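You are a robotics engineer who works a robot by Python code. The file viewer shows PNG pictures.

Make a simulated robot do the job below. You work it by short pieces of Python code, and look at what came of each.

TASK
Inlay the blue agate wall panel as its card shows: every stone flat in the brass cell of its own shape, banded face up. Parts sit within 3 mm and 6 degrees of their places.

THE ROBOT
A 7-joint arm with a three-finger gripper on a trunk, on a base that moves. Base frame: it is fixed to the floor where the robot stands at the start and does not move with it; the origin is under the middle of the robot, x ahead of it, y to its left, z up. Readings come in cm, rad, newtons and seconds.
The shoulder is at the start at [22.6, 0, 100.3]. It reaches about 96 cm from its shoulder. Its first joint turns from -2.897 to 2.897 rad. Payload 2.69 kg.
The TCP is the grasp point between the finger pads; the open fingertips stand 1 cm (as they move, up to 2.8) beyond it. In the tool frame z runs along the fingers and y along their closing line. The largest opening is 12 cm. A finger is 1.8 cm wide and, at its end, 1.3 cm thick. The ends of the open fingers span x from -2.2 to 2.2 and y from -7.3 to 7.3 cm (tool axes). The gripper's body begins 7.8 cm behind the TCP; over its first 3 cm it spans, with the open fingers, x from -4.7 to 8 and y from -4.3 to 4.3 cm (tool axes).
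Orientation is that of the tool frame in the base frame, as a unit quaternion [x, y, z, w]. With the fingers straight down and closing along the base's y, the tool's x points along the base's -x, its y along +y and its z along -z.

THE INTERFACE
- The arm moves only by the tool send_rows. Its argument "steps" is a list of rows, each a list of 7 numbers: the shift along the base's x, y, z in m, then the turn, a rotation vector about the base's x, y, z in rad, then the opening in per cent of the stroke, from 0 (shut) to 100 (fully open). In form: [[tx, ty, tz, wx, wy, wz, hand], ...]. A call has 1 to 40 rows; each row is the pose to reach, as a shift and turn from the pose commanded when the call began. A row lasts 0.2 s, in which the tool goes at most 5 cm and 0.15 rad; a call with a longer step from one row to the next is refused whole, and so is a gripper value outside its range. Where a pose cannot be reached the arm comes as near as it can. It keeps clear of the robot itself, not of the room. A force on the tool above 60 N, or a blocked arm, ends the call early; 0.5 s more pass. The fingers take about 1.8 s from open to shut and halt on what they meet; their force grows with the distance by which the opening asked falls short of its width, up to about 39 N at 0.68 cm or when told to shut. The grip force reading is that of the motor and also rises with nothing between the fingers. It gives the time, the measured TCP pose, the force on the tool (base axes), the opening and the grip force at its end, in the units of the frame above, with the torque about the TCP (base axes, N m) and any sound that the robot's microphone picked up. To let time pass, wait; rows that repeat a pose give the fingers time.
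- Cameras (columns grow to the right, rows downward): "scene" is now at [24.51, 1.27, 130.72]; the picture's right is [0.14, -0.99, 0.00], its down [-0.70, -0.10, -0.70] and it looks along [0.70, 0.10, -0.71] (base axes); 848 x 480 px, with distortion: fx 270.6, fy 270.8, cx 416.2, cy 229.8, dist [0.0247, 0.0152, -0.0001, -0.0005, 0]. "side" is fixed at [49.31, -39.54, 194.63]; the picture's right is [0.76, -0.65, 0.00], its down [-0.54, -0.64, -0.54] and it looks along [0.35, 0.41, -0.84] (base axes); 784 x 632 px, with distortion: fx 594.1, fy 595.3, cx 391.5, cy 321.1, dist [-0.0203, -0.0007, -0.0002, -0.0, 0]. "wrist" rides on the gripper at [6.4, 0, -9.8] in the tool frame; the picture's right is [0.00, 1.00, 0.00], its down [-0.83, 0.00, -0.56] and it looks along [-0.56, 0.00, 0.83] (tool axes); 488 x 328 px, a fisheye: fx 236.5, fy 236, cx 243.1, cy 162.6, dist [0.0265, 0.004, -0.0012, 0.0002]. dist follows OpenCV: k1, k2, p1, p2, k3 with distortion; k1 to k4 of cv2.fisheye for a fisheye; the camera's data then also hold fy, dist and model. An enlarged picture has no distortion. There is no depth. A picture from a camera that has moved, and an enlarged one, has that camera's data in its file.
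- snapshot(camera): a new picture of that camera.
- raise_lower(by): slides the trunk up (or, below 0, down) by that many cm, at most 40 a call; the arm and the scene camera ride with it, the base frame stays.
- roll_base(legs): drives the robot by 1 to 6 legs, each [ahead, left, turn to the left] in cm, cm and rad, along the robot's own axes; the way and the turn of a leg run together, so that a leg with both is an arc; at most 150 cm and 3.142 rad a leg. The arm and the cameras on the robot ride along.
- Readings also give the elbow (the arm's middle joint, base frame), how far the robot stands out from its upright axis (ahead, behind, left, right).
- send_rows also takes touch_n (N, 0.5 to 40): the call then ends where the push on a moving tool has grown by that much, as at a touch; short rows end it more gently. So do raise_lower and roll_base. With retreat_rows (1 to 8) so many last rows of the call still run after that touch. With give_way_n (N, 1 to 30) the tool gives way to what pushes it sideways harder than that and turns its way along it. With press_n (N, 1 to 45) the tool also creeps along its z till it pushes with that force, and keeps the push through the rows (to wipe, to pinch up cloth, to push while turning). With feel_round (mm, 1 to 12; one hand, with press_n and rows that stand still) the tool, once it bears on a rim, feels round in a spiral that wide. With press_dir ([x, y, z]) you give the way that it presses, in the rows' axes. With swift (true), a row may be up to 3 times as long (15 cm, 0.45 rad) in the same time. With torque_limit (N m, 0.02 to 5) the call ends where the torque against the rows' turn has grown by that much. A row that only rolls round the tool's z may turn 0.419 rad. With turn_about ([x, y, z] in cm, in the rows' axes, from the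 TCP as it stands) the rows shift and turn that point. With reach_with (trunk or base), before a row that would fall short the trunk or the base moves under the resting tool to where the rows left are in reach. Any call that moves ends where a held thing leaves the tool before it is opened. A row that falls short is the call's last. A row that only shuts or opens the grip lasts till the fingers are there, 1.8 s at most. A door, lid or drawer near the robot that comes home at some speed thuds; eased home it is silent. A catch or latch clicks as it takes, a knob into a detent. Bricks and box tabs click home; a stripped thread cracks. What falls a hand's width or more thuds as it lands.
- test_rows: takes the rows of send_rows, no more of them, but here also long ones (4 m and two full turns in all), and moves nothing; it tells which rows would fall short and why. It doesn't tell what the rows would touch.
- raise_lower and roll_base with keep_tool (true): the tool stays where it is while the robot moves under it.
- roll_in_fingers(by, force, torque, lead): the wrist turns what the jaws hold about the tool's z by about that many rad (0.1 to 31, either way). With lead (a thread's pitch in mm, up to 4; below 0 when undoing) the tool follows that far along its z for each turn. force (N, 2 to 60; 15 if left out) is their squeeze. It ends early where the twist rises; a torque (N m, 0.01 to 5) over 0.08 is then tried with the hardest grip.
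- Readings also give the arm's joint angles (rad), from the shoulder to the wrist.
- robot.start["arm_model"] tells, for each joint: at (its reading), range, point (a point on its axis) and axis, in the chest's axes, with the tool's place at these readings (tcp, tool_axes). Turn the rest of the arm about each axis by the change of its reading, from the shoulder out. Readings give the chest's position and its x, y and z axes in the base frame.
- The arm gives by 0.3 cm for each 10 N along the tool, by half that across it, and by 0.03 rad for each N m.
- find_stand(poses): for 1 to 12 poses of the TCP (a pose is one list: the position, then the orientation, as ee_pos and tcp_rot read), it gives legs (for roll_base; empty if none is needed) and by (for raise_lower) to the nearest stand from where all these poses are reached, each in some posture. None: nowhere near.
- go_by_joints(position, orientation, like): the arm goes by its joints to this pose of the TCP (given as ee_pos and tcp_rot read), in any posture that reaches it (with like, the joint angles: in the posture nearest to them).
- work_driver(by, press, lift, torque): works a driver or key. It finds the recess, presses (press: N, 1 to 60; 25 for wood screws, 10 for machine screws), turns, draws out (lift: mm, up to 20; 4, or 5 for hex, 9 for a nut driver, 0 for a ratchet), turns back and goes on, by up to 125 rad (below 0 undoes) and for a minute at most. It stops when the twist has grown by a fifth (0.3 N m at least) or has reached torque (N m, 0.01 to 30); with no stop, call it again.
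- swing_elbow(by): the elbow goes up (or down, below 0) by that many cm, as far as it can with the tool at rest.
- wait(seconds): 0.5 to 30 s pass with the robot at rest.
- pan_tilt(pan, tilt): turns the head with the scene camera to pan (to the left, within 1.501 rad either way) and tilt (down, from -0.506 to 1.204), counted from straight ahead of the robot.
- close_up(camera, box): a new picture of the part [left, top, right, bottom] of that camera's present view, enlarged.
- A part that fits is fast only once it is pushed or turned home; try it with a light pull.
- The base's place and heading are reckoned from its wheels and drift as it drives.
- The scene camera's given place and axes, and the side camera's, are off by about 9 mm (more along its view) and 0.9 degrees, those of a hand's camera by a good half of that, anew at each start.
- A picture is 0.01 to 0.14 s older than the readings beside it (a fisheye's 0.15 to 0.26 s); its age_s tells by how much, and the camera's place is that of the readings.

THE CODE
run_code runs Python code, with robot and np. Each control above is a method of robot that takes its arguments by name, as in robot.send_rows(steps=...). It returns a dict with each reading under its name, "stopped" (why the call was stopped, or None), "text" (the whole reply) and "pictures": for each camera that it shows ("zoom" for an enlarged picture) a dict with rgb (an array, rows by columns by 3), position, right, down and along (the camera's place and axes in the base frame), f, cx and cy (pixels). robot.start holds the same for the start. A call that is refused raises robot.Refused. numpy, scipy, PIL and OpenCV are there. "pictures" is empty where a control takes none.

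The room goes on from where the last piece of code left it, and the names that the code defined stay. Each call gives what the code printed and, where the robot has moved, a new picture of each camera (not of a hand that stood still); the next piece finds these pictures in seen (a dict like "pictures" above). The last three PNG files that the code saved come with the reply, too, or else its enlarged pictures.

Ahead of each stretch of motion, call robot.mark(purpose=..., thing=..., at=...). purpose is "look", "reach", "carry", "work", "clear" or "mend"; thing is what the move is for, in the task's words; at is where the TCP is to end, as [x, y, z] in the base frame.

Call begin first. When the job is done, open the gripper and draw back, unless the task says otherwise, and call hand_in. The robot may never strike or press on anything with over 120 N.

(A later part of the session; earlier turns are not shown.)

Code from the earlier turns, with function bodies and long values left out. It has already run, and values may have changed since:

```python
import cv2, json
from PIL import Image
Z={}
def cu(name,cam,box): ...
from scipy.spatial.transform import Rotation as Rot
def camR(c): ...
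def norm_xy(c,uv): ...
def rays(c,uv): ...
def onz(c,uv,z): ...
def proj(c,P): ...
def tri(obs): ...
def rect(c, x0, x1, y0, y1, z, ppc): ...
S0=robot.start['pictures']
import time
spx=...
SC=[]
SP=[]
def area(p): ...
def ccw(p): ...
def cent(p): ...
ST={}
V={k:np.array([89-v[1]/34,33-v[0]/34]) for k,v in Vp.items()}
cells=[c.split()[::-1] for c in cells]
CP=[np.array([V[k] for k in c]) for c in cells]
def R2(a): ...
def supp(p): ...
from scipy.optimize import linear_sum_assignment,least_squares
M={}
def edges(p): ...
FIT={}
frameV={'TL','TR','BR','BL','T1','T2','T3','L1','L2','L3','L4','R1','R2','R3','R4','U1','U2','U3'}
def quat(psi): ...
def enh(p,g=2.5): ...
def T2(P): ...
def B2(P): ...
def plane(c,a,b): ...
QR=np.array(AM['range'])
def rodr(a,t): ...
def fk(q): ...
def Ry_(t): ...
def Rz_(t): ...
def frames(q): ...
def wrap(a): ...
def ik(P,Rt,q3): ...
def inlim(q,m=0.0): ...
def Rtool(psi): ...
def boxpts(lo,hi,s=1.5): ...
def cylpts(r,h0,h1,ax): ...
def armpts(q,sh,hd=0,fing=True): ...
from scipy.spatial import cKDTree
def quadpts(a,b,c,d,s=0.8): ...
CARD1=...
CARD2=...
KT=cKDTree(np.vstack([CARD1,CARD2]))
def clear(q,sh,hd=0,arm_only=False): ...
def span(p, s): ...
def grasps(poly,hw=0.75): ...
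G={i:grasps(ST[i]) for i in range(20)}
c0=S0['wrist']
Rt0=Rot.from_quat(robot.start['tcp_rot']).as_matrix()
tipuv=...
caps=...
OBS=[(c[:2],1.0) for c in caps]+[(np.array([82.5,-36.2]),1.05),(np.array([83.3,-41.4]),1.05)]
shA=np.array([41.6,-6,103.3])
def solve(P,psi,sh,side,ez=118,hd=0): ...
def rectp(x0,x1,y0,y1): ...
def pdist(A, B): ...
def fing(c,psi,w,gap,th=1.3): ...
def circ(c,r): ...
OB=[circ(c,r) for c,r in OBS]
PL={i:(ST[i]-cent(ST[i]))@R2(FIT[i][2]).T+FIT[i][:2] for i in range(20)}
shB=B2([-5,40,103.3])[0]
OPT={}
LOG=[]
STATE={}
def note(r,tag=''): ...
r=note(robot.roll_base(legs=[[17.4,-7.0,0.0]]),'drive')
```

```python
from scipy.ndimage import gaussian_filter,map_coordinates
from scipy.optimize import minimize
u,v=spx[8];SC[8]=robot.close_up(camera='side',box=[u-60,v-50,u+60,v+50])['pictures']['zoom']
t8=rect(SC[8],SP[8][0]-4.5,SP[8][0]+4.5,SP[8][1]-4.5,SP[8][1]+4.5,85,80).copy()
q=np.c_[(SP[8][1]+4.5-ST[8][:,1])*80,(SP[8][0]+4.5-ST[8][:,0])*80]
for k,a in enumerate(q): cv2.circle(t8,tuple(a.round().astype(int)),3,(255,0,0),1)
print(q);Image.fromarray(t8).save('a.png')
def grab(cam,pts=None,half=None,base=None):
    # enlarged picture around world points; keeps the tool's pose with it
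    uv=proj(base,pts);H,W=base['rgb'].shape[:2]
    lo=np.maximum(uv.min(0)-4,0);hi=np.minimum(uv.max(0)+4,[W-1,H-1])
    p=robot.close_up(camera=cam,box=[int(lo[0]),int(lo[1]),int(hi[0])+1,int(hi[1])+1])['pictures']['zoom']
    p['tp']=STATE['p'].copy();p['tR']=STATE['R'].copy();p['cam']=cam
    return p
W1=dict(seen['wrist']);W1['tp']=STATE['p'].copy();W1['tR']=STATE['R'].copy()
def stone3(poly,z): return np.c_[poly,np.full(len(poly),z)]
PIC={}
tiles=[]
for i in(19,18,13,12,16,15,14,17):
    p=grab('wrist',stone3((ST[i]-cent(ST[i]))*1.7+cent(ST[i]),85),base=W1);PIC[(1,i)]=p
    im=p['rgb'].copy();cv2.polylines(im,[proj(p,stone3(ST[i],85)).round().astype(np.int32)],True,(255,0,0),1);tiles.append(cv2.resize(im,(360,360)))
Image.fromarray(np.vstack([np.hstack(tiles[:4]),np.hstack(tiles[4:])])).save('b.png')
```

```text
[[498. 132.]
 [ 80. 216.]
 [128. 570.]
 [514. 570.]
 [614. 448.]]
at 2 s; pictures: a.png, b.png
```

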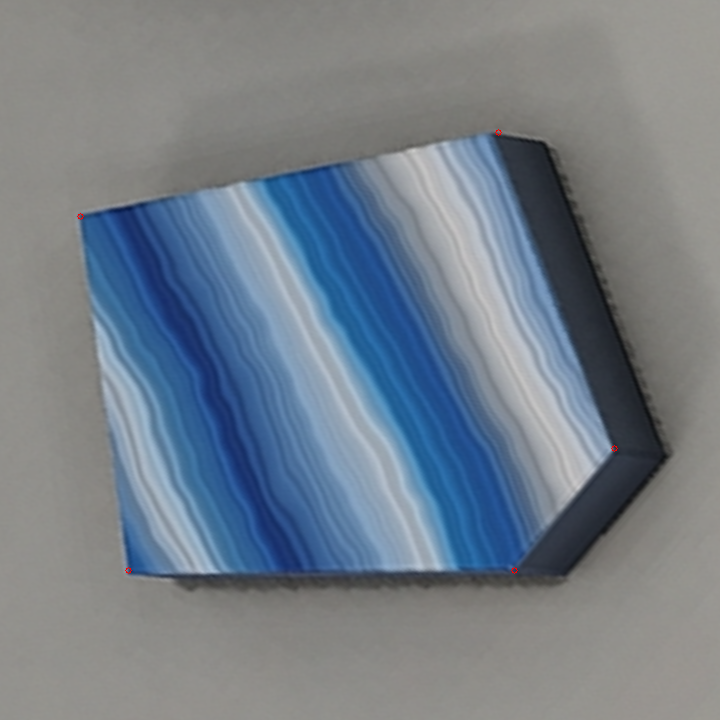

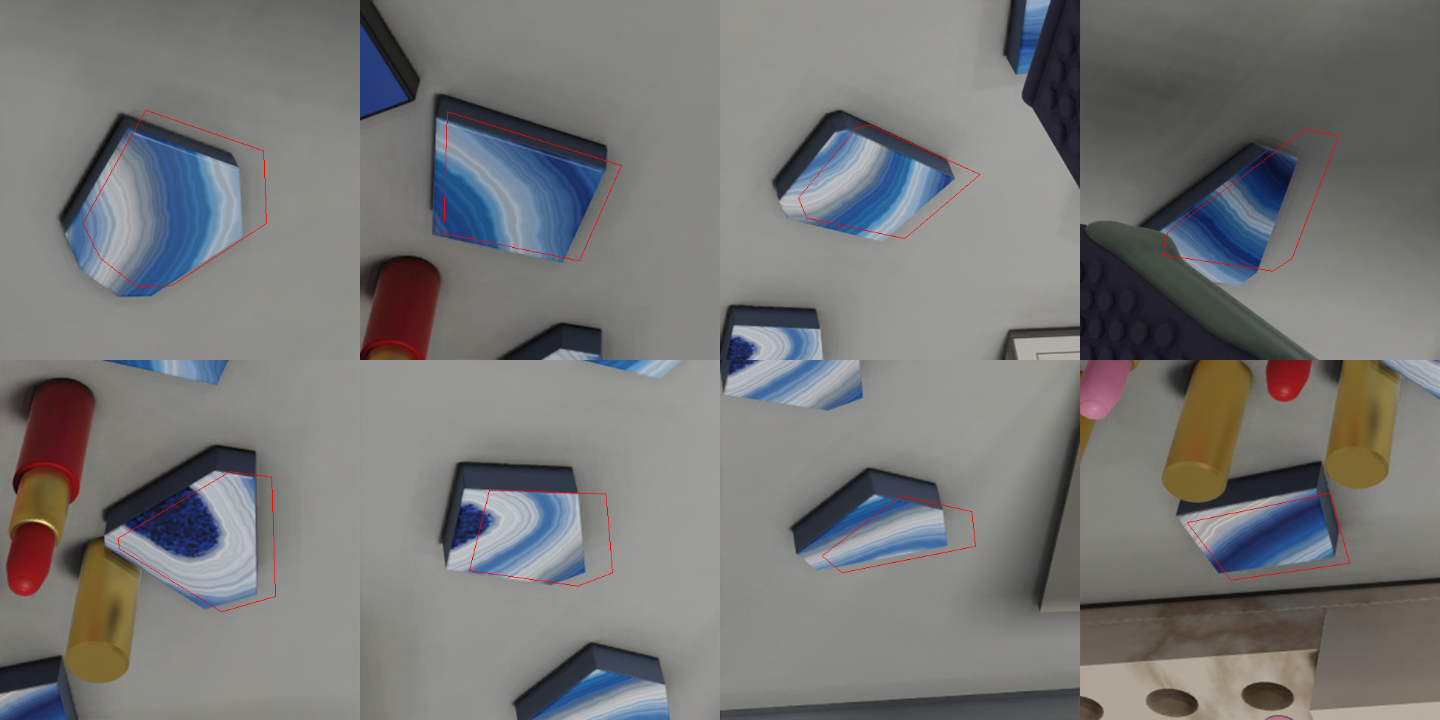

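```python
ST[8][2]=[SP[8][0]+4.5-573/80,SP[8][1]+4.5-127/80]
print(np.round(camR(W1)@STATE['R'],4).tolist(),STATE['R'].T@(W1['position']-STATE['p']),W1['right'].tolist(),W1['position'].tolist())
PPC=30
TM={}
def feat(a,m,s1=0.7,s2=9):
    a=np.sqrt(a.astype(float)+5);mf=m.astype(float)
    out=[]
    for ch in(0,1):
        x=a[...,ch]*mf
        out.append(gaussian_filter(x,s1)/np.maximum(gaussian_filter(mf,s1),1e-3)-gaussian_filter(x,s2)/np.maximum(gaussian_filter(mf,s2),1e-3))
    return np.stack(out,-1)
def sample(c,P):
    uv=proj(c,P.reshape(-1,3)).astype(np.float32);sh=P.shape[:2]
    H,W=c['rgb'].shape[:2];ok=((uv[:,0]>1)&(uv[:,0]<W-2)&(uv[:,1]>1)&(uv[:,1]<H-2)).reshape(sh)
    return cv2.remap(c['rgb'].astype(np.float32),uv[:,0].reshape(sh),uv[:,1].reshape(sh),cv2.INTER_LINEAR),ok
def mktemp(i):
    c=cent(ST[i]);poly=ST[i]-c;g=np.arange(-4.2,4.2,1/PPC);X,Y=np.meshgrid(g,g,indexing='ij');Pl=np.stack([X,Y,0*X],-1)
    t,n,L=edges(poly);d=np.min([((poly[k]-Pl[...,:2])@n[k]) for k in range(len(poly))],0)
    a,ok=sample(SC[i],Pl+[*c,85])
    TM[i]=dict(poly=poly,Pl=Pl,d=d,a=a)
for i in range(20): mktemp(i)
def poseT(x):
    # x: x,y,z,yaw,(rx,ry)
    R=Rz_(x[3])
    if len(x)>4: R=Rot.from_rotvec([x[4],x[5],0]).as_matrix()@R
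    return R,np.array(x[:3])
def coarse(i,c,x,rng=1.6,arng=6,mask=None):
    T=TM[i];m=(T['d']>0.15);f0=(feat(T['a'],m,2,14)*m[...,None])[::2,::2].astype(np.float32);b=(-9,)
    n=int(rng*PPC/2);g=(np.arange(-n,f0.shape[0]+n))*2/PPC-4.2;X,Y=np.meshgrid(g,g,indexing='ij');Pl=np.stack([X,Y,0*X],-1)
    mm=np.repeat(m[::2,::2,None],2,2).astype(np.float32)
    t0=np.sqrt(T['a'][::2,::2,:2]+5).astype(np.float32)
    for da in np.radians(np.arange(-arng,arng+.1,2)):
        y=np.array(x,float);y[3]+=da;R,t=poseT(y);a,ok=sample(c,Pl@R.T+t)
        s=cv2.matchTemplate(np.sqrt(a[...,:2]+5).astype(np.float32),t0,cv2.TM_CCOEFF_NORMED,mask=mm);s[~np.isfinite(s)]=-1
        k=np.unravel_index(s.argmax(),s.shape)
        if s[k]>b[0]: y[:3]+=R@[(k[0]-n)*2/PPC,(k[1]-n)*2/PPC,0];b=(s[k],y)
    return b[1]
def fine(i,cs,x,free=(0,1,3),occ=None,scales=((2.0,12),(0.9,7))):
    if isinstance(cs,dict): cs=[cs]
    T=TM[i];x=np.array(x,float);free=list(free)
    for s1,s2 in scales:
        R,t=poseT(x);ms=[]
        for c in cs:
            a,ok=sample(c,T['Pl']@R.T+t);m=(T['d']>(0.2 if s1>1 else 0.15))&ok
            if occ is not None: m&=~occ(c,T['Pl']@R.T+t)
            f0=feat(T['a'],m,s1,s2)[m];ms.append((m,f0/f0.std()))
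        def res(v):
            y=x.copy();y[free]=v;R,t=poseT(y);out=[]
            for c,(m,f0) in zip(cs,ms):
                f=feat(sample(c,T['Pl']@R.T+t)[0],m,s1,s2)[m];out.append((f/f.std()-f0).ravel())
            return np.concatenate(out)
        def jac(v):
            return np.stack([(res(v+e)-res(v-e))/(2*e.sum()) for e in np.diag([0.015 if k<3 else 0.005 for k in free])],1)
        o=least_squares(res,x[free],jac=jac,loss='soft_l1',f_scale=0.5,max_nfev=12,xtol=1e-6,x_scale=[1 if k<3 else .4 for k in free]);x[free]=o.x
    return x,1-0.5*np.mean(o.fun**2)
def drawstone(im,c,i,x,col=(255,0,0),sc=1,bottom=True):
    R,t=poseT(x)
    for z in((0,-1.0) if bottom else (0,)):
        uv=(proj(c,stone3(TM[i]['poly'],z)@R.T+t)+0.5)*sc-0.5
        cv2.polylines(im,[(uv*16).round().astype(np.int32)],True,col if z==0 else (255,255,0),1,cv2.LINE_AA,4)
tiles=[];t0=time.time();OBSW=[]
for i in(19,18,13,12,16,15,14,17):
    p=PIC[(1,i)];x=coarse(i,p,[*cent(ST[i]),85,0]);x,s=fine(i,p,x);print(i,x[:2]-cent(ST[i]),np.degrees(x[3]),s)
    im=cv2.resize(p['rgb'],None,fx=.74,fy=.74);drawstone(im,p,i,x,sc=.74);tiles.append(im[:360,:360])
    R,t=poseT(x);OBSW.append(dict(i=i,c=p,uv=proj(p,stone3(TM[i]['poly'],0)@R.T+t),s=s,k=1))
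print(time.time()-t0)
Image.fromarray(np.vstack([np.hstack(tiles[:4]),np.hstack(tiles[4:])])).save('b.png')
```

```text
[[0.0045, 1.0, 0.0], [-0.8314, 0.0037, -0.5557], [-0.5557, 0.0025, 0.8314]] [ 6.31  0.11 -9.84] [-0.0045, 1.0, 0.0] [55.7, -29.43, 113.41]
19 [ 0.42 -0.61] 0.6299878464513563 0.7493577157704622
18 [ 0.15 -0.4 ] -0.9707351367235318 0.9294645886966972
13 [ 0.24 -0.89] -1.2437374447933949 0.9408178248993526
12 [ 0.73 -1.08] 0.04957642455363608 0.5950901015735099
16 [-0.08 -0.53] -0.25796293917270624 0.9435341965448908
15 [-0.02 -0.9 ] -0.2432559107960088 0.9712035675525308
14 [-0.07 -1.05] -0.6192507802162568 0.9718698281024578
17 [-0.33 -0.42] -0.07357168230017165 0.9551335090990595
28.17874574661255
at 2 s; pictures: b.png
```

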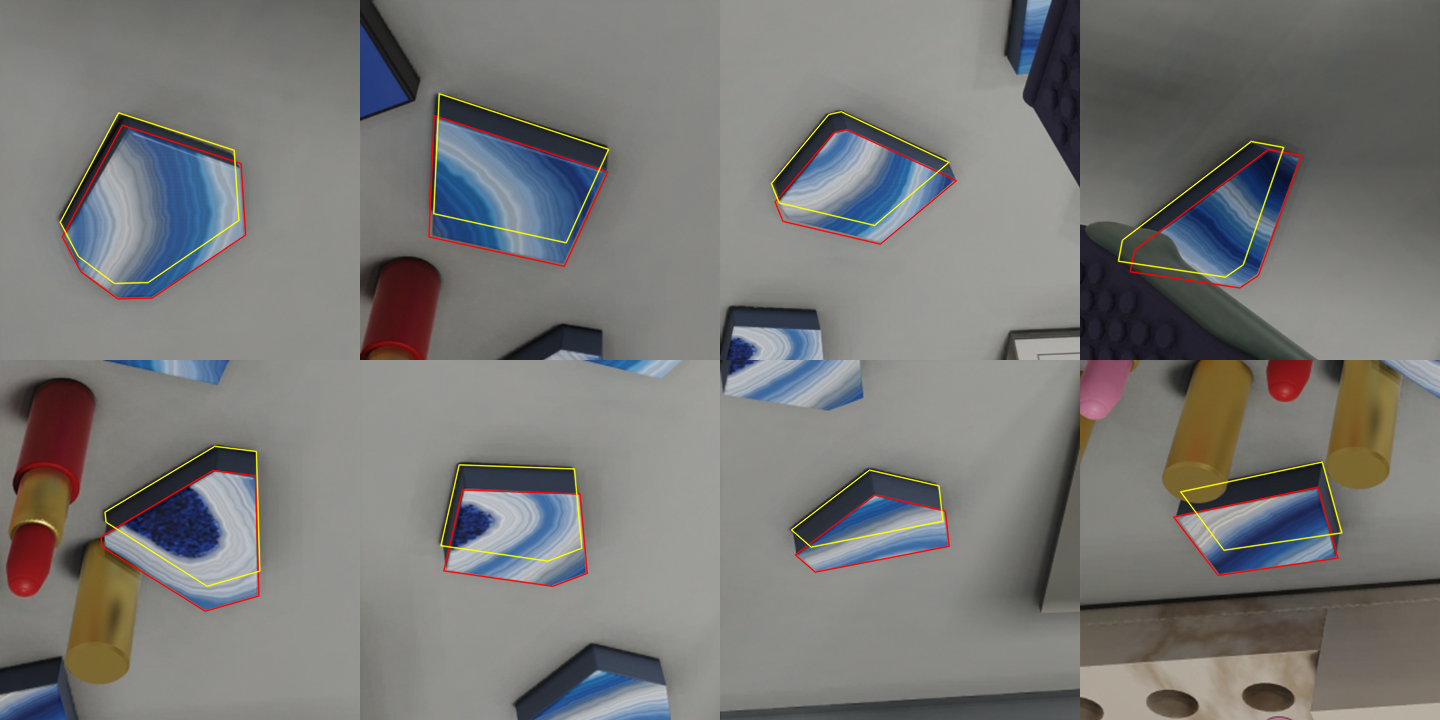

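```python
CMD=dict(p=STATE['p'].copy(),psi=0.0,o=100.0)
def smooth(t): t=np.clip(t,0,1);return t*t*(3-2*t)
def plan(way,psi1,o1,turn=(0,1),opn=(0,1),vmax=3.6,wmax=0.145,rad=3.0,ramp=2.5):
    pts=[CMD['p']]+[np.array(w,float) for w in way];P=[pts[0]]
    for k in range(1,len(pts)-1):
        a,b,c=pts[k-1:k+2];la,lc=np.linalg.norm(a-b),np.linalg.norm(c-b)
        A=b+(a-b)/la*min(rad,la*0.5);C=b+(c-b)/lc*min(rad*2,lc*0.5)
        for t in np.linspace(0,1,20): P.append((1-t)**2*A+2*t*(1-t)*b+t*t*C)
    P.append(pts[-1]);P=np.array(P);s=np.r_[0,np.cumsum(np.linalg.norm(np.diff(P,axis=0),axis=1)+1e-9)];Lt=s[-1]
    u=np.linspace(0,1,2001);Pd=np.stack([np.interp(u*Lt,s,P[:,k]) for k in range(3)],1)
    def prof(ab):
        a,b=ab;a=a/Lt if a>1 else a;b=1+b/Lt if b<0 else b
        v=smooth((u-a)/((b-a)*0.15))*smooth((b-u)/((b-a)*0.15));v=np.cumsum(v);return (v-v[0])/(v[-1]-v[0])
    ps=CMD['psi']+(psi1-CMD['psi'])*prof(turn);op=CMD['o']+(o1-CMD['o'])*prof(opn)
    dt=np.max([np.linalg.norm(np.diff(Pd,axis=0),axis=1)/vmax,np.abs(np.diff(ps))/wmax,np.abs(np.diff(op))/10],0);tau=np.r_[0,np.cumsum(dt)];T=tau[-1]
    N=int(np.ceil(T))
    while True:
        k=np.arange(N);v=np.minimum(1,np.minimum(k+1,N-k)/(ramp+0.5))
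        if v.sum()>=T: break
        N+=1
    tt=np.cumsum(v)/v.sum()*T
    return np.c_[np.stack([np.interp(tt,tau,Pd[:,k]) for k in range(3)],1),np.interp(tt,tau,ps),np.interp(tt,tau,op)]
def torows(A): return [[*((a[:3]-CMD['p'])/100),0.0,0.0,a[3]-CMD['psi'],float(np.clip(a[4],0,100))] for a in A]
def run(A,tag='',**kw):
    A=np.atleast_2d(A);assert len(A)<=40,len(A)
    r=note(robot.send_rows(steps=[[float(x) for x in row] for row in torows(A)],**kw),tag+' (%d rows)'%len(A))
    if r['stopped'] is None: CMD.update(p=A[-1,:3].copy(),psi=A[-1,3],o=A[-1,4])
    else:
        CMD.update(p=STATE['p'].copy(),psi=A[-1,3]+wrap(STATE['psi']-A[-1,3]),o=A[-1,4]);print(r['text'])
    LOG[-1]['cmd']=dict(CMD);LOG[-1]['A']=A
    print('   meas-cmd',STATE['p']-CMD['p'],'%.2f'%np.degrees(wrap(STATE['psi']-CMD['psi'])))
    return r
def opt(i,k): return [g for g in G[i] if g['k']==k][0]
g=opt(19,1);tgt=cent(ST[19])+g['off']+[0.1,-0.35]
A=plan([[*tgt,95.5],[*tgt,91.5]],g['psi'],(g['w']+1.5)/12*100,turn=(0,0.85),opn=(0,0.85))
print(A,robot.test_rows(steps=torows(A))['text'])
r=run(A,'hover19');print(r['text'])
```

```text
[[ 62.67 -29.05 102.86   0.02  99.16]
 [ 63.29 -28.6  102.19   0.12  96.02]
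 [ 64.08 -28.02 101.35   0.26  91.31]
 [ 64.86 -27.45 100.5    0.39  86.6 ]
 [ 65.65 -26.87  99.66   0.53  81.89]
 [ 66.43 -26.29  98.81   0.67  77.18]
 [ 67.22 -25.72  97.97   0.81  72.47]
 [ 67.99 -25.15  97.12   0.95  67.76]
 [ 68.69 -24.64  96.16   1.09  63.05]
 [ 69.29 -24.2   94.88   1.23  58.34]
 [ 69.51 -24.03  92.65   1.25  57.66]
 [ 69.51 -24.03  91.5    1.25  57.66]] every row is in reach
hover19 (12 rows) t 4.8 p [69.62, -24.08, 91.43] psi 71.35 tilt [-0.19 -0.13] w 6.86 gf 0.1 F [0.1, -0.4, 0.3] stop None
   q [-0.702, 1.904, 1.271, 2.262, 1.124, 1.576, 0.283] elbow [68.05, 12.01, 113.19] chest [30.02, -6.98, 100.41]
   meas-cmd [ 0.11 -0.05 -0.07] -0.09
clock: 4.8
ee_pos: [69.62, -24.08, 91.43]
tcp_rot: [-0.583, 0.812, 0.0, -0.002]
force: [0.1, -0.4, 0.3]
wrist_torque: [0.01, 0.03, 0.01]
grip_width: 6.86
grasp_force: 0.1
joint angles: [-0.702, 1.904, 1.271, 2.262, 1.124, 1.576, 0.283]
elbow: [68.05, 12.01, 113.19]
joints allow a turn about the tool's z of: [2.793, -3.316]
trunk travel left (down, up): [-58.0, 3.4]
robot x, y, heading: [17.36, -6.97, 0.002]
stands out: [59.2, 30.6, 30.6, 30.6]
chest position: [30.02, -6.98, 100.41]
chest axes: [[1.0, 0.0, 0.0], [0.0, 1.0, 0.0], [0.0, 0.0, 1.0]]
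head pan, tilt: [0.141, 0.791]
at 5 s; pictures: scene, wrist, side
```

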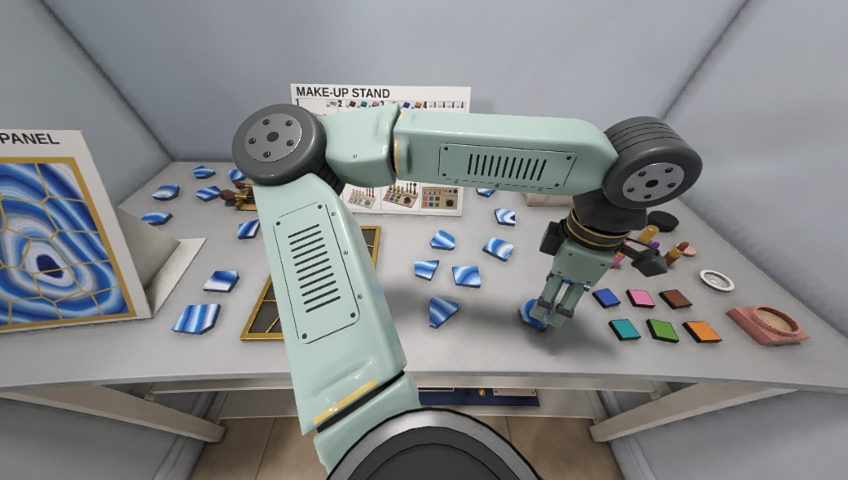

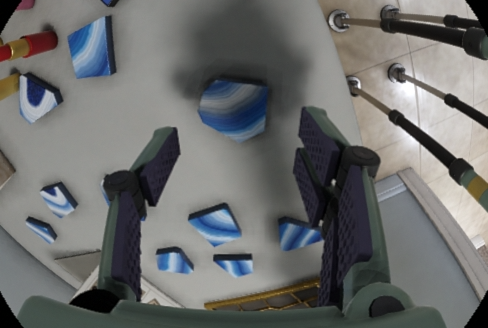

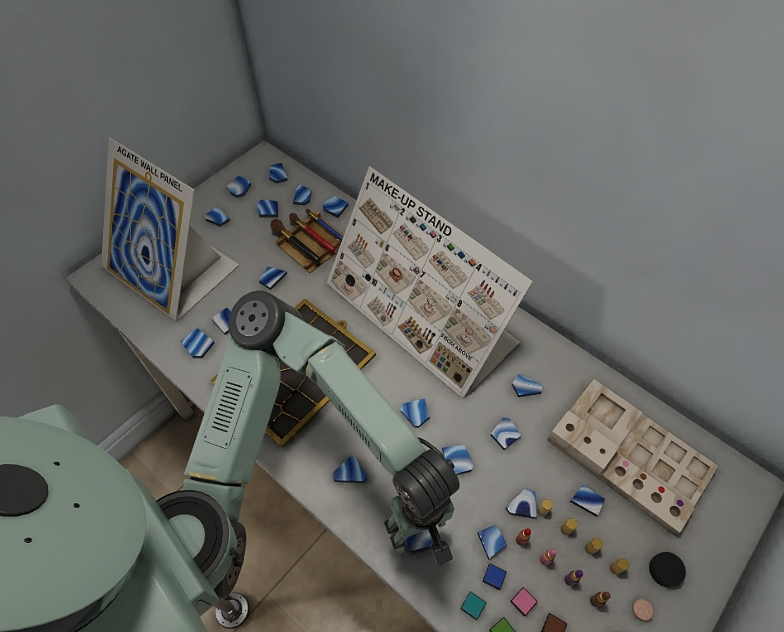

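```python
def wview():
    w=dict(robot.snapshot(camera='wrist')['pictures']['wrist']);w['tp']=STATE['p'].copy();w['tR']=STATE['R'].copy();return w
W2=wview()
print(np.round(camR(W2)@STATE['R'],4).tolist(),STATE['R'].T@(W2['position']-STATE['p']),W2['position']-seen['wrist']['position'])
tiles=[]
for i in(19,18,16,15,11,9,10,12):
    p=grab('wrist',stone3((ST[i]-cent(ST[i]))*1.6+cent(ST[i])+[0.1,-0.5],85),base=W2);PIC[(2,i)]=p
    x=coarse(i,p,[*cent(ST[i]),85,0],arng=2);x,s=fine(i,p,x);print(i,x[:2]-cent(ST[i]),np.degrees(x[3]),s)
    im=cv2.resize(p['rgb'],None,fx=.74,fy=.74);drawstone(im,p,i,x,sc=.74);tiles.append(im[:360,:360])
    R,t=poseT(x);OBSW.append(dict(i=i,c=p,uv=proj(p,stone3(TM[i]['poly'],0)@R.T+t),s=s,k=2))
Image.fromarray(np.vstack([np.hstack(tiles[:4]),np.hstack(tiles[4:])])).save('b.png')
cu('t2r','wrist',[280,100,360,180]);cu('t2l','wrist',[130,110,200,180])
Image.fromarray(np.hstack([cv2.resize(np.clip(Z[n]['rgb']*1.7,0,255).astype(np.uint8),None,fx=1.5,fy=1.5,interpolation=cv2.INTER_CUBIC) for n in('t2l','t2r')])).save('a.png')
cu('c_hand','scene',[500,215,680,345]);Image.fromarray(cv2.resize(Z['c_hand']['rgb'],None,fx=1.5,fy=1.5)).save('c.png')
```

```text
[[0.0034, 1.0, 0.0005], [-0.8312, 0.0031, -0.5559], [-0.5559, 0.0015, 0.8312]] [ 6.36 -0.08 -9.83] [0. 0. 0.]
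19 [-1.5  -1.14] 12.017218132929544 0.08014713516202643
18 [ 0.19 -0.21] -0.47706862805751316 0.6525841872723619
16 [-0.61 -0.39] 1.1651456417141983 0.6164528165734747
15 [-0.84 -1.37] 0.17818657583145214 0.7123684462607104
11 [ 0.72 -1.78] -1.1392680763323526 0.6047066520477464
9 [ 0.17 -2.15] -0.8604351249393232 0.7269976968271581
10 [ 0.78 -2.21] -0.5469338109873481 0.7617521142697268
12 [ 1.37 -1.9 ] -0.7342700282909843 0.6558638101243437
t2r 5.29 times; it has an f, cx and cy of its own 1250.3 -197.3 377.5 (488, 488, 3)
t2l 6.09 times; it has an f, cx and cy of its own 1440.3 753.4 362.3 (488, 488, 3)
c_hand 3.73 times; it has an f, cx and cy of its own 1010.1 -208.0 55.1 (482, 848, 3)
at 5 s; pictures: b.png, a.png, c.png
```

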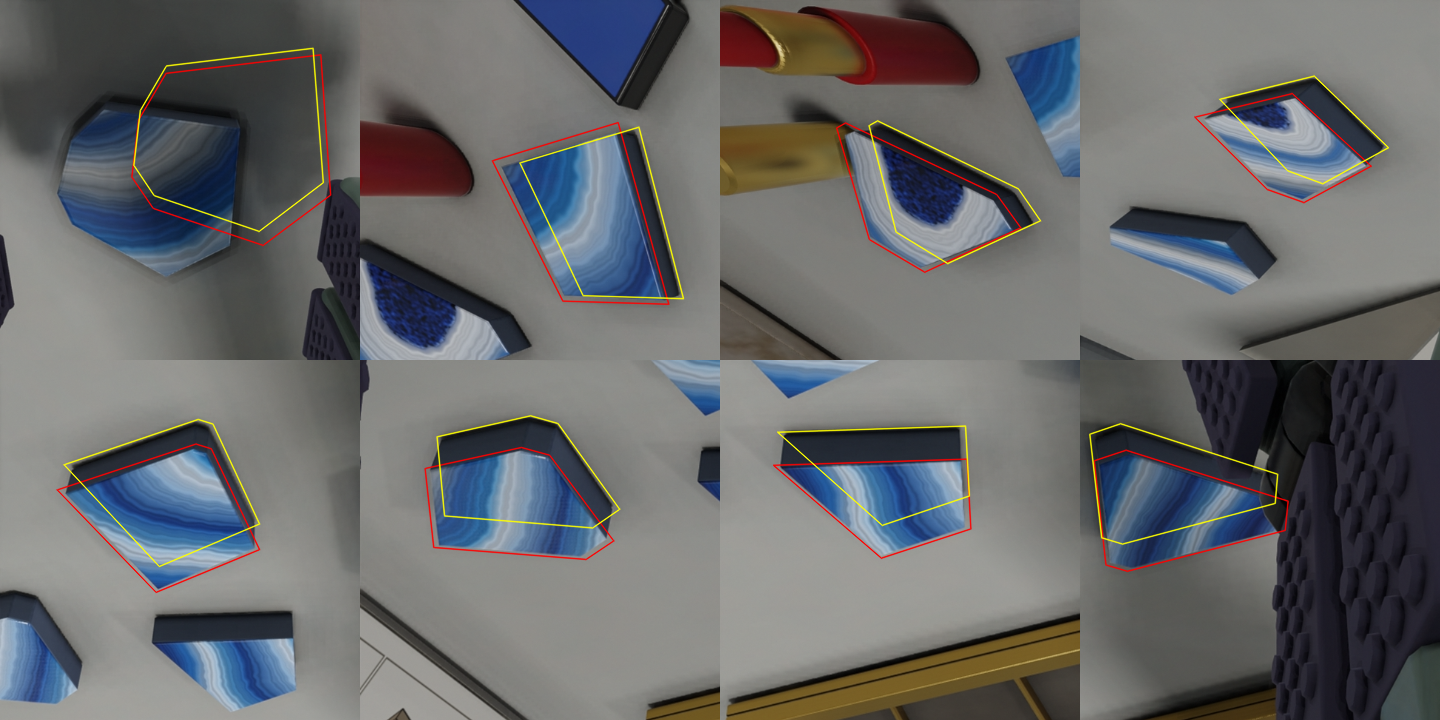

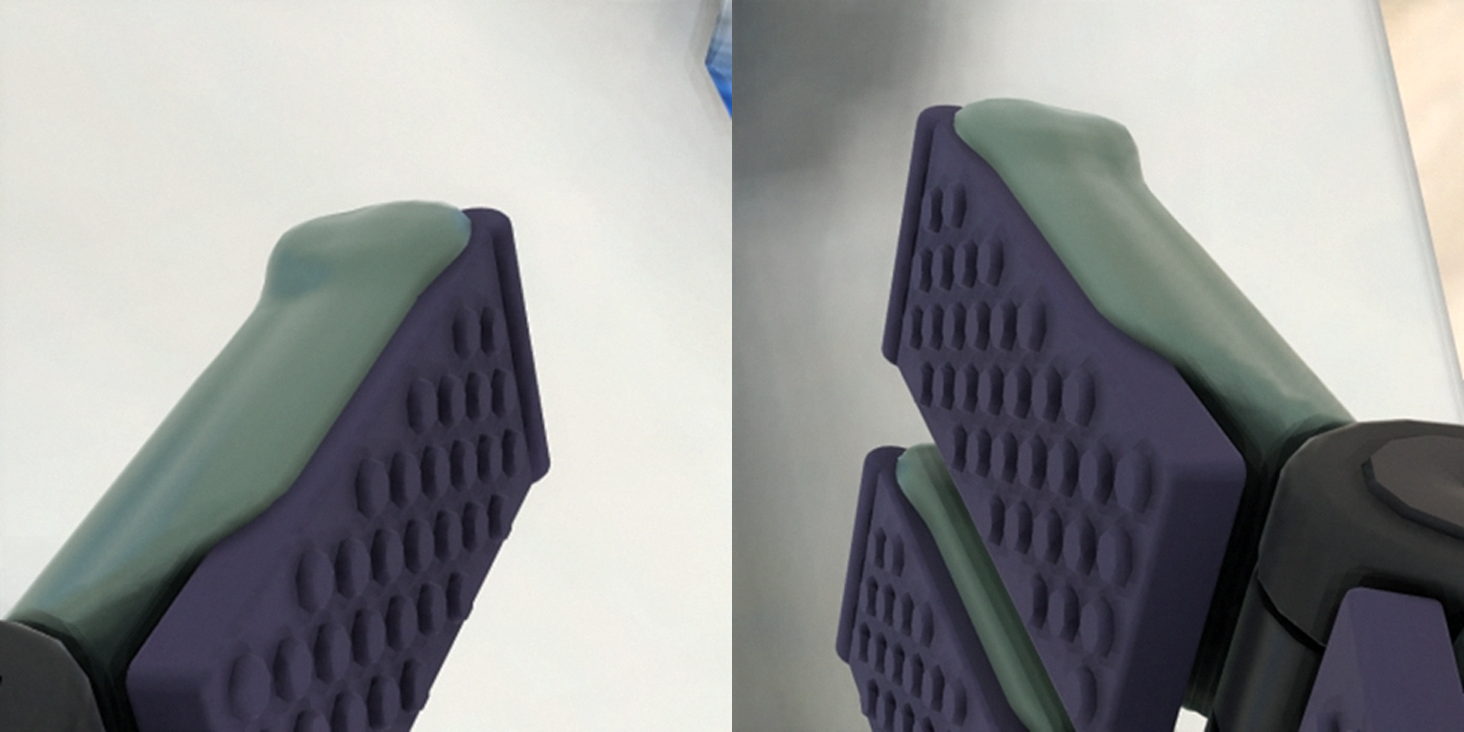

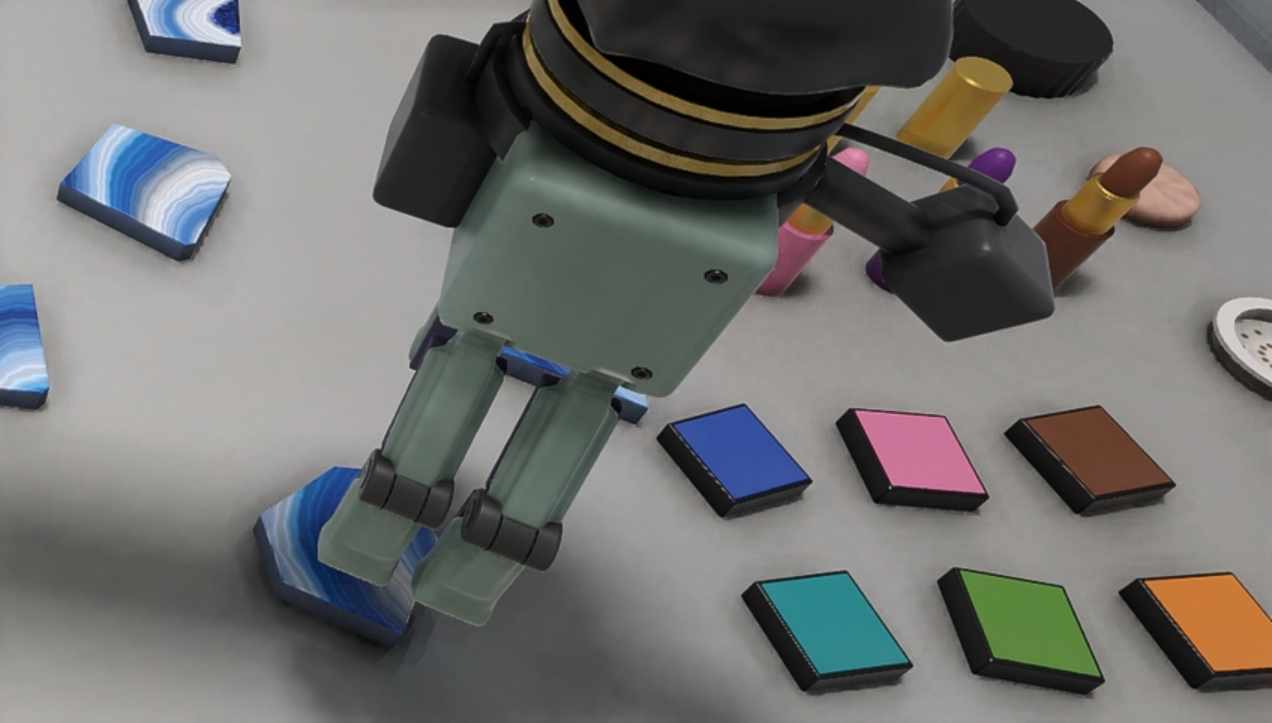

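```python
def corr(c,d):
    c=dict(c);Rc=camR(c);c['position']=np.asarray(c['position'])+Rc.T@d[:3]
    Rn=Rot.from_rotvec(d[3:6]).as_matrix()@Rc;c['right'],c['down'],c['along']=Rn;return c
def shiftc(c,d,about):
    c=dict(c);Q=Rot.from_rotvec(d[3:6]).as_matrix();c['position']=about+Q@(c['position']-about)+d[:3];c['right'],c['down'],c['along']=camR(c)@Q.T;return c
def coarse(i,c,x,rng=1.2,arng=4):
    T=TM[i];m=(T['d']>0.2);b=(-9,)
    f0=feat(T['a'],m,2,14)[::2,::2].astype(np.float32)
    n=int(rng*PPC/2);g=(np.arange(-n,f0.shape[0]+n))*2/PPC-4.2;X,Y=np.meshgrid(g,g,indexing='ij');Pl=np.stack([X,Y,0*X],-1)
    mm=np.repeat(m[::2,::2,None],2,2).astype(np.float32)
    for da in np.radians(np.arange(-arng,arng+.1,2)):
        y=np.array(x,float);y[3]+=da;R,t=poseT(y);a,ok=sample(c,Pl@R.T+t)
        s=cv2.matchTemplate(feat(a,np.ones(a.shape[:2],bool),1,7).astype(np.float32),f0,cv2.TM_CCOEFF_NORMED,mask=mm);s[~np.isfinite(s)]=-1
        k=np.unravel_index(s.argmax(),s.shape)
        if s[k]>b[0]: y[:3]+=R@[(k[0]-n)*2/PPC,(k[1]-n)*2/PPC,0];b=(s[k],y)
    return b[1]
OBSW=[];tiles=[]
for (k,i),p in PIC.items():
    if (k,i)==(1,12): continue
    x=coarse(i,p,[*(cent(ST[i])+[0.2,-0.3]),84.3,0],arng=2);x,s=fine(i,p,x,free=(0,1,2,3));print(k,i,x[:2]-cent(ST[i]),'%.2f %.2f %.2f'%(x[2],np.degrees(x[3]),s))
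    im=cv2.resize(p['rgb'],None,fx=.74,fy=.74);drawstone(im,p,i,x,sc=.74);tiles.append(im[:360,:360])
    R,t=poseT(x);OBSW.append(dict(i=i,c=p,uv=proj(p,stone3(TM[i]['poly'],0)@R.T+t),s=s,k=k))
Image.fromarray(np.vstack([np.hstack(tiles[7:11]),np.hstack(tiles[11:15])])).save('b.png')
```

```text
1 19 [ 0.91 -0.43] 84.10 -0.45 0.84
1 18 [ 0.81 -0.51] 84.16 -0.75 0.98
1 13 [ 0.81 -0.63] 84.39 -0.40 0.98
1 16 [ 0.76 -0.61] 84.27 -0.91 0.99
1 15 [ 0.66 -0.74] 84.51 -0.35 0.99
1 14 [ 0.45 -0.93] 84.71 -0.49 0.98
1 17 [ 0.51 -0.64] 84.42 -0.49 0.99
2 19 [ 1.22 -0.37] 83.77 -0.76 0.85
2 18 [ 1.14 -0.47] 83.61 -0.72 0.98
2 16 [ 1.21 -0.59] 83.57 -0.93 0.99
2 15 [ 1.14 -0.72] 83.80 -1.18 0.99
2 11 [ 1.35 -0.48] 83.86 -0.94 0.97
2 9 [ 1.41 -0.57] 83.86 -0.71 0.99
2 10 [ 1.45 -0.45] 83.88 -0.93 0.99
2 12 [ 1.43 -0.38] 83.90 -0.49 0.94
at 5 s; pictures: b.png
```

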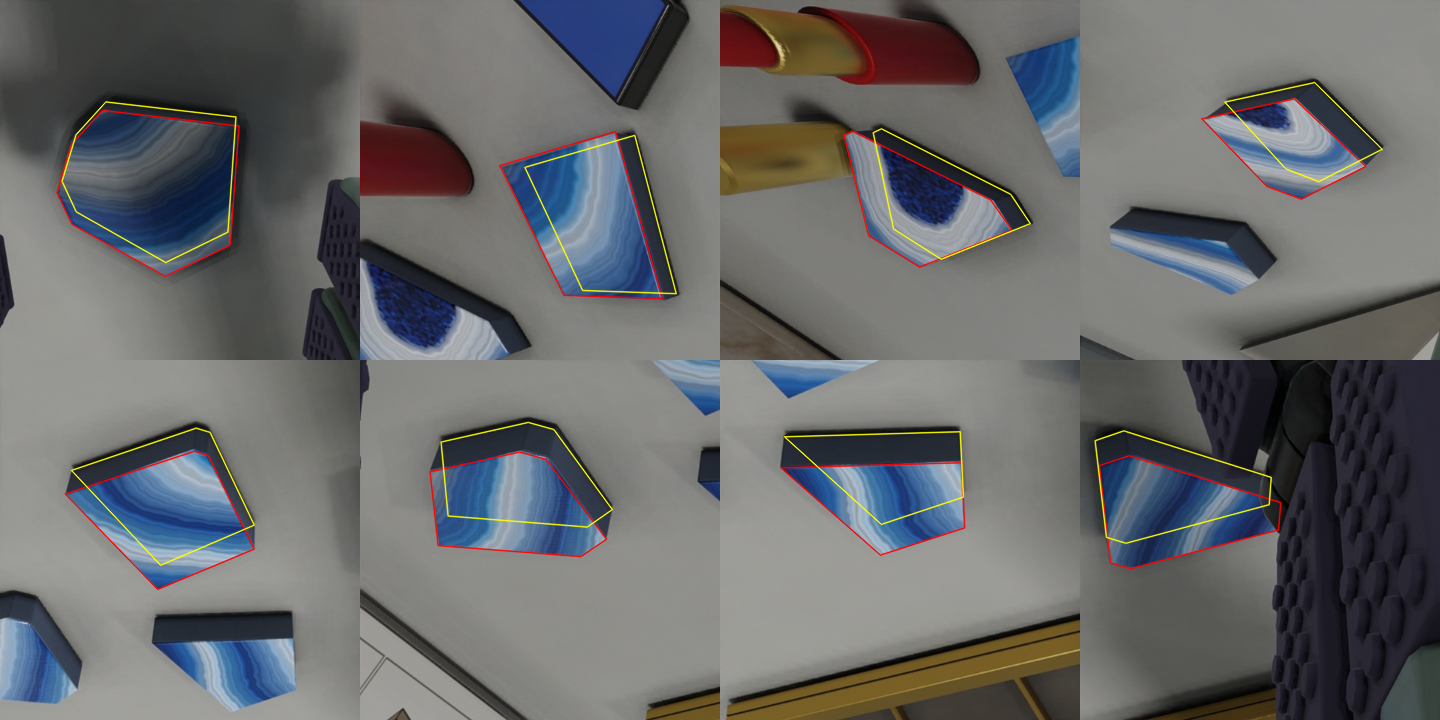

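```python
# reported wrist camera in the tool frame (mean of readings)
EXR=camR(dict(right=[0.004,1,0.0006],down=[-0.8313,0.0037,-0.5558],along=[-0.5558,0.0018,0.8313]));EXP=np.array([6.38,0.0,-9.83])
def toolcam(c):
    c=dict(c);c['position']=EXP.copy();c['right'],c['down'],c['along']=EXR;return c
def toolpose(c):
    # tool pose that belongs to a picture's reported camera pose
    Rt=camR(c).T@EXR;return c['position']-Rt@EXP,Rt
TIPS=[]
def addtips(cr,cl,w,uvr,uvl,key):
    for c,uv,x,sg,dz in [(cr,uvr[0],2.2,1,.03),(cr,uvr[1],0.4,1,.13),(cr,uvr[2],-0.4,1,.03),(cr,uvr[3],-2.2,1,.13),(cl,uvl[0],0.9,-1,.03),(cl,uvl[1],-0.9,-1,.13)]:
        TIPS.append((toolcam(c),np.array(uv),x,sg,dz,w,key))
f=lambda a,s:(np.array(a)+0.5)/s-0.5
addtips(Z['w_r2'],Z['w_l2'],12.0,f([(346,160),(250,462),(211,577),(138,820)],2),f([(742,290),(834,590)],2),0)
addtips(Z['t2r'],Z['t2l'],6.88,f([(189,108),(150,360),(136,450),(104,656)],1.5),f([(508,211),(549,476)],1.5),1)
SUV={i:proj(SC[i],stone3(ST[i],85)) for i in range(20)}
def BA(x0=None,verbose=True):
    ks=sorted({o['k'] for o in OBSW});nk=len(ks)
    def res(x,parts=False):
        dw,ds,zt,tz,dwid=x[:6],x[6:12],x[12],x[13:15],x[15];nz=x[16:].reshape(nk,6)
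        Pw={i:onz(corr(SC[i],ds),SUV[i],zt) for i in {o['i'] for o in OBSW}};r1=[]
        for o in OBSW:
            c=shiftc(corr(o['c'],dw),nz[ks.index(o['k'])],o['c']['tp']);P=Pw[o['i']]
            e=(proj(c,P)-o['uv'])/c['f']*((P-c['position'])@c['along'])[:,None];r1.append(e.ravel()/0.03)
        r2=[]
        for c,uv,xx,sg,dz,w,key in TIPS:
            c=corr(c,dw);r2.append((proj(c,[xx,sg*(w+dwid)/2,tz[key]-dz])[0]-uv)/c['f']*12/0.03)
        pr=np.r_[dw[:3]/0.35,dw[3:]/0.006,ds[:3]/0.7,ds[3:]/0.011,(tz[0]-1.0)/0.05,dwid/0.1,(nz[:,:3]/0.06).ravel(),(nz[:,3:]/0.002).ravel()]
        if parts: return np.concatenate(r1),np.concatenate(r2),pr
        return np.r_[np.concatenate(r1),np.concatenate(r2),pr]
    x=np.r_[np.zeros(12),84.5,1,2.5,0,np.zeros(6*nk)]
    o=least_squares(res,x,loss='soft_l1',f_scale=2,x_scale='jac');x=o.x;sd=np.sqrt(np.diag(np.linalg.inv(o.jac.T@o.jac)))
    if verbose:
        a,b,c=res(x,True);print('rms stones %.3f tips %.3f'%(a.std()*.03,b.std()*.03))
        print('wrist',x[:3],np.degrees(x[3:6]),'sd',sd[:3],np.degrees(sd[3:6]));print('side',x[6:9],np.degrees(x[9:12]),'sd',sd[6:9]);print('ztop,tipz,dw',x[12:16],sd[12:16]);print(x[16:].reshape(nk,6)*[1,1,1,57,57,57]);print(b.reshape(-1,2).T*.03)
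    return x
XB=BA();DW,DS,ZT=XB[:6],XB[6:12],XB[12]
print(corr(toolcam(W2),DW)['position'])
```

```text
rms stones 0.013 tips 0.016
wrist [ 0.3  -0.25  0.27] [-0.38  0.08  0.28] sd [0.03 0.04 0.07] [0.09 0.12 0.1 ]
side [ 0.29 -0.62 -0.28] [ 0.23 -0.36 -0.32] sd [0.36 0.42 0.4 ]
ztop,tipz,dw [82.94  1.    2.54  0.03] [0.13 0.05 0.06 0.05]
[[ 0.01 -0.09 -0.02 -0.07  0.04 -0.09]
 [-0.02  0.09  0.01 -0.02  0.04  0.06]]
[[-0.03  0.02 -0.01  0.02  0.01 -0.01 -0.01  0.01 -0.01  0.01  0.01 -0.  ]
 [-0.04  0.02 -0.01  0.03 -0.02  0.01 -0.01 -0.01  0.    0.01  0.01 -0.  ]]
[ 6.44  0.3  -9.46]
at 5 s; pictures: none, as the robot has not moved
```

```python
SC0=list(SC);VUV={k:proj(Z['s_panel'],[*v,84.9])[0] for k,v in V.items()}
OBUV=[proj(S0['side'],stone3(o,z)) for o,z in zip(OB,[88.4]*3+[90.6]*2+[84.6,84,84.5,86,86,86,84])];OBZ=np.array([88.4]*3+[90.6]*2+[84.6,84,84.5,86,86,86,84])-85
C1UV=(proj(S0['side'],CARD1),CARD1[:,2]-85);C2UV=(proj(S0['side'],CARD2),CARD2[:,2]-85)
def tipz(w): return 2.8-6.1+np.sqrt(6.1**2-(w/2-1.68)**2)
def onzs(c,uv,z):
    d=rays(c,uv);o=c['position'];return o+d*((z-o[2])/d[:,2])[:,None]
def mktemp(i):
    c=cent(ST[i]);poly=ST[i]-c;g=np.arange(-4.2,4.2,1/PPC);X,Y=np.meshgrid(g,g,indexing='ij');Pl=np.stack([X,Y,0*X],-1)
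    t,n,L=edges(poly);d=np.min([((poly[k]-Pl[...,:2])@n[k]) for k in range(len(poly))],0)
    a,ok=sample(corr(SC0[i],DS),Pl+[*c,ZT]);TM[i]=dict(poly=poly,Pl=Pl,d=d,a=a)
def relayout(verbose=False):
    global V,CP,OB,KT,CARD1,CARD2,G,PL
    for i in range(20): ST[i]=onz(corr(SC0[i],DS),SUV[i],ZT)[:,:2];mktemp(i)
    cp=corr(Z['s_panel'],DS);V={k:onz(cp,uv,ZT-0.1+(0.08 if k in frameV else 0))[0,:2] for k,uv in VUV.items()}
    CP=[np.array([V[k] for k in c]) for c in cells];cs=corr(S0['side'],DS)
    OB=[ccw(onz(cs,uv,ZT+z)[:,:2]) for uv,z in zip(OBUV,OBZ)]
    CARD1=onzs(cs,C1UV[0],ZT+C1UV[1]*1.02);CARD2=onzs(cs,C2UV[0],ZT+C2UV[1]*1.02);KT=cKDTree(np.vstack([CARD1,CARD2]))
    for i in range(20):
        j=M[i];s=TM[i]['poly'];c=CP[j];t,n,L=edges(c)
        isf=np.array([cells[j][m] in frameV and cells[j][(m+1)%len(c)] in frameV for m in range(len(c))])
        def gaps(x):
            q=s@R2(x[2]).T+x[:2];return np.c_[((c-q)*n).sum(1),((c-np.roll(q,-1,0))*n).sum(1)]
        def res(x): return ((gaps(x)-np.where(isf,x[3]-0.1,x[3])[:,None])*np.sqrt(np.minimum(L,3)/3)[:,None]).ravel()
        o=least_squares(res,[*cent(c),FIT[i][2],0.2]);FIT[i]=o.x
        if verbose: print(i,j,'rot %.1f gap %.3f'%(np.degrees(o.x[2]),o.x[3]),[('F' if f else '')+'%.2f'%g for f,g in zip(isf,gaps(o.x).mean(1))])
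    G={i:grasps(ST[i]) for i in range(20)}
    PL={i:TM[i]['poly']@R2(FIT[i][2]).T+FIT[i][:2] for i in range(20)}
relayout(True)
print([np.linalg.norm(V[a]-V[b]) for a,b in(('TL','TR'),('BL','BR'),('TL','BL'),('TR','BR'),('TL','BR'),('TR','BL'))])
p=corr(PIC[(2,19)],DW);x,s=fine(19,p,[*cent(ST[19]),ZT,0]);print(x,s,cent(ST[19]))
g=opt(19,1);tgt=x[:2]+R2(x[3])@g['off'];psi=g['psi']+x[3]
tp,tR=toolpose(W2);print(tgt,np.degrees(psi),g['w'],'tool from cam',tp,'cmd',CMD)
```

```text
0 16 rot 119.3 gap 0.216 ['F0.14', '0.19', '0.23', '0.22', 'F0.10']
1 6 rot 342.6 gap 0.218 ['0.25', '0.20', '0.17', '0.26', '0.20', '0.18', '0.22']
2 17 rot 55.5 gap 0.227 ['F0.13', '0.22', '0.22', '0.24', '0.22']
3 2 rot 78.0 gap 0.212 ['0.21', '0.21', '0.21', 'F0.12', '0.21']
4 7 rot 310.9 gap 0.191 ['0.18', 'F0.10', '0.19', '0.18', '0.20']
5 18 rot 186.2 gap 0.213 ['F0.13', '0.21', '0.19', '0.24', '0.19']
6 4 rot 174.7 gap 0.214 ['0.21', '0.22', '0.20', 'F0.12']
7 0 rot 275.2 gap 0.217 ['0.21', '0.20', '0.24', 'F0.10', 'F0.13']
8 11 rot 180.7 gap 0.187 ['0.23', 'F0.05', '0.22', '0.20', '0.15']
9 5 rot 294.2 gap 0.217 ['0.22', '0.22', '0.21', '0.22', '0.20', '0.22']
10 12 rot 85.8 gap 0.195 ['0.20', '0.19', '0.20', 'F0.09']
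11 1 rot 357.8 gap 0.205 ['0.20', '0.22', '0.21', 'F0.10', '0.21']
12 8 rot 292.0 gap 0.199 ['0.21', '0.16', '0.21', '0.21', '0.18', 'F0.12']
13 15 rot 219.7 gap 0.186 ['0.18', '0.22', 'F0.06', '0.21', '0.19', '0.17']
14 9 rot 224.6 gap 0.203 ['0.18', '0.21', '0.21', '0.19', '0.22']
15 14 rot 108.0 gap 0.211 ['0.20', '0.20', '0.23', '0.20', '0.23']
16 10 rot 335.7 gap 0.204 ['0.22', '0.20', '0.18', '0.20', '0.22', '0.19']
17 3 rot 80.7 gap 0.182 ['0.22', 'F0.05', 'F0.12', '0.14']
18 19 rot 118.8 gap 0.165 ['F0.09', 'F0.05', '0.18', '0.14']
19 13 rot 30.3 gap 0.205 ['0.20', '0.23', '0.17', '0.24', '0.21', '0.22', '0.19']
[np.float64(19.81933998029603), np.float64(19.727921481957114), np.float64(25.979496741082922), np.float64(26.045623634758375), np.float64(32.6288787544733), np.float64(32.72078026211828)]
[ 70.17 -23.86  82.94  -0.  ] 0.7990554211357791 [ 70.15 -23.76]
[ 70.42 -23.94] 70.93335600889847 5.545316605052294 tool from cam [ 69.7  -24.09  91.43] cmd {'p': array([ 69.51, -24.03,  91.5 ]), 'psi': np.float64(1.2469493394108557), 'o': np.float64(57.657932899803285)}
at 5 s; pictures: none, as the robot has not moved
```

```python
GD=0.38
zt=ZT-GD+tipz(g['w']);d=np.r_[tgt,zt]-tp
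e=CMD['p']+d
robot.mark(purpose='reach',thing='agate stone for the fourth row, second cell',at=[float(v) for v in e])
A=plan([e+[0,0,2.5],e],CMD['psi']+wrap(psi-np.arctan2(-tR[0,1],tR[1,1])),CMD['o'],turn=(0,0.6),vmax=1.5,rad=1.5,ramp=1.5);print(A)
r=run(A,'down19',touch_n=4)
def meas(i,x,w=None,free=(0,1,2,3),co=True,key=None,occ=None):
    w=w or wview();R,t=poseT(x)
    p=grab('wrist',stone3(TM[i]['poly']*1.45,0)@R.T+t,base=corr(w,DW));pc=corr(p,DW)
    if co: x=coarse(i,pc,x,rng=0.6,arng=4)
    x,s=fine(i,pc,x,free=free,occ=occ)
    if key is not None:
        R,t=poseT(x);OBSW.append(dict(i=i,c=p,uv=proj(pc,stone3(TM[i]['poly'],0)@R.T+t),s=s,k=key))
    return x,s,p
W3=wview();x,s,p=meas(19,[*cent(ST[19]),ZT,0],W3,key=3);print(x,s)
tp,tR=toolpose(W3);print('tool',tp,'tips below top',x[2]-(tp[2]-tipz(6.88)),'offset in tool',tR.T@(np.r_[x[:2]+R2(x[3])@g['off'],0]-[*tp[:2],0]))
im=cv2.resize(p['rgb'],None,fx=2,fy=2);drawstone(im,corr(p,DW),19,x,sc=2);Image.fromarray(im).save('a.png')
cu('c_hand','scene',[505,270,595,345]);Image.fromarray(Z['c_hand']['rgb']).save('c.png')
```

```text
[[ 69.63 -24.01  90.89   1.25  57.66]
 [ 69.87 -23.96  89.67   1.24  57.66]
 [ 70.09 -23.92  88.44   1.24  57.66]
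 [ 70.22 -23.89  87.2    1.24  57.66]
 [ 70.23 -23.89  85.95   1.24  57.66]
 [ 70.23 -23.89  85.33   1.24  57.66]]
down19 (6 rows) t 7.7 p [70.25, -23.81, 85.12] psi 71.35 tilt [-0.19 -0.13] w 6.86 gf 0.0 F [0.9, -0.3, -0.2] stop None
   q [-0.689, 1.841, 1.426, 2.306, 1.272, 1.492, 0.272] elbow [68.9, 12.29, 110.31] chest [30.02, -6.97, 100.41]
   meas-cmd [ 0.02  0.08 -0.21] 0.30
[ 69.68 -23.97  82.56   0.11] -0.033030195018832975
tool [ 70.56 -24.01  85.2 ] tips below top -0.1022492173882057 offset in tool [0.22 0.59 0.  ]
c_hand 6.46 times; it has an f, cx and cy of its own 1748.4 -431.1 -256.3 (482, 848, 3)
at 8 s; pictures: scene, wrist, side, a.png, c.png
```

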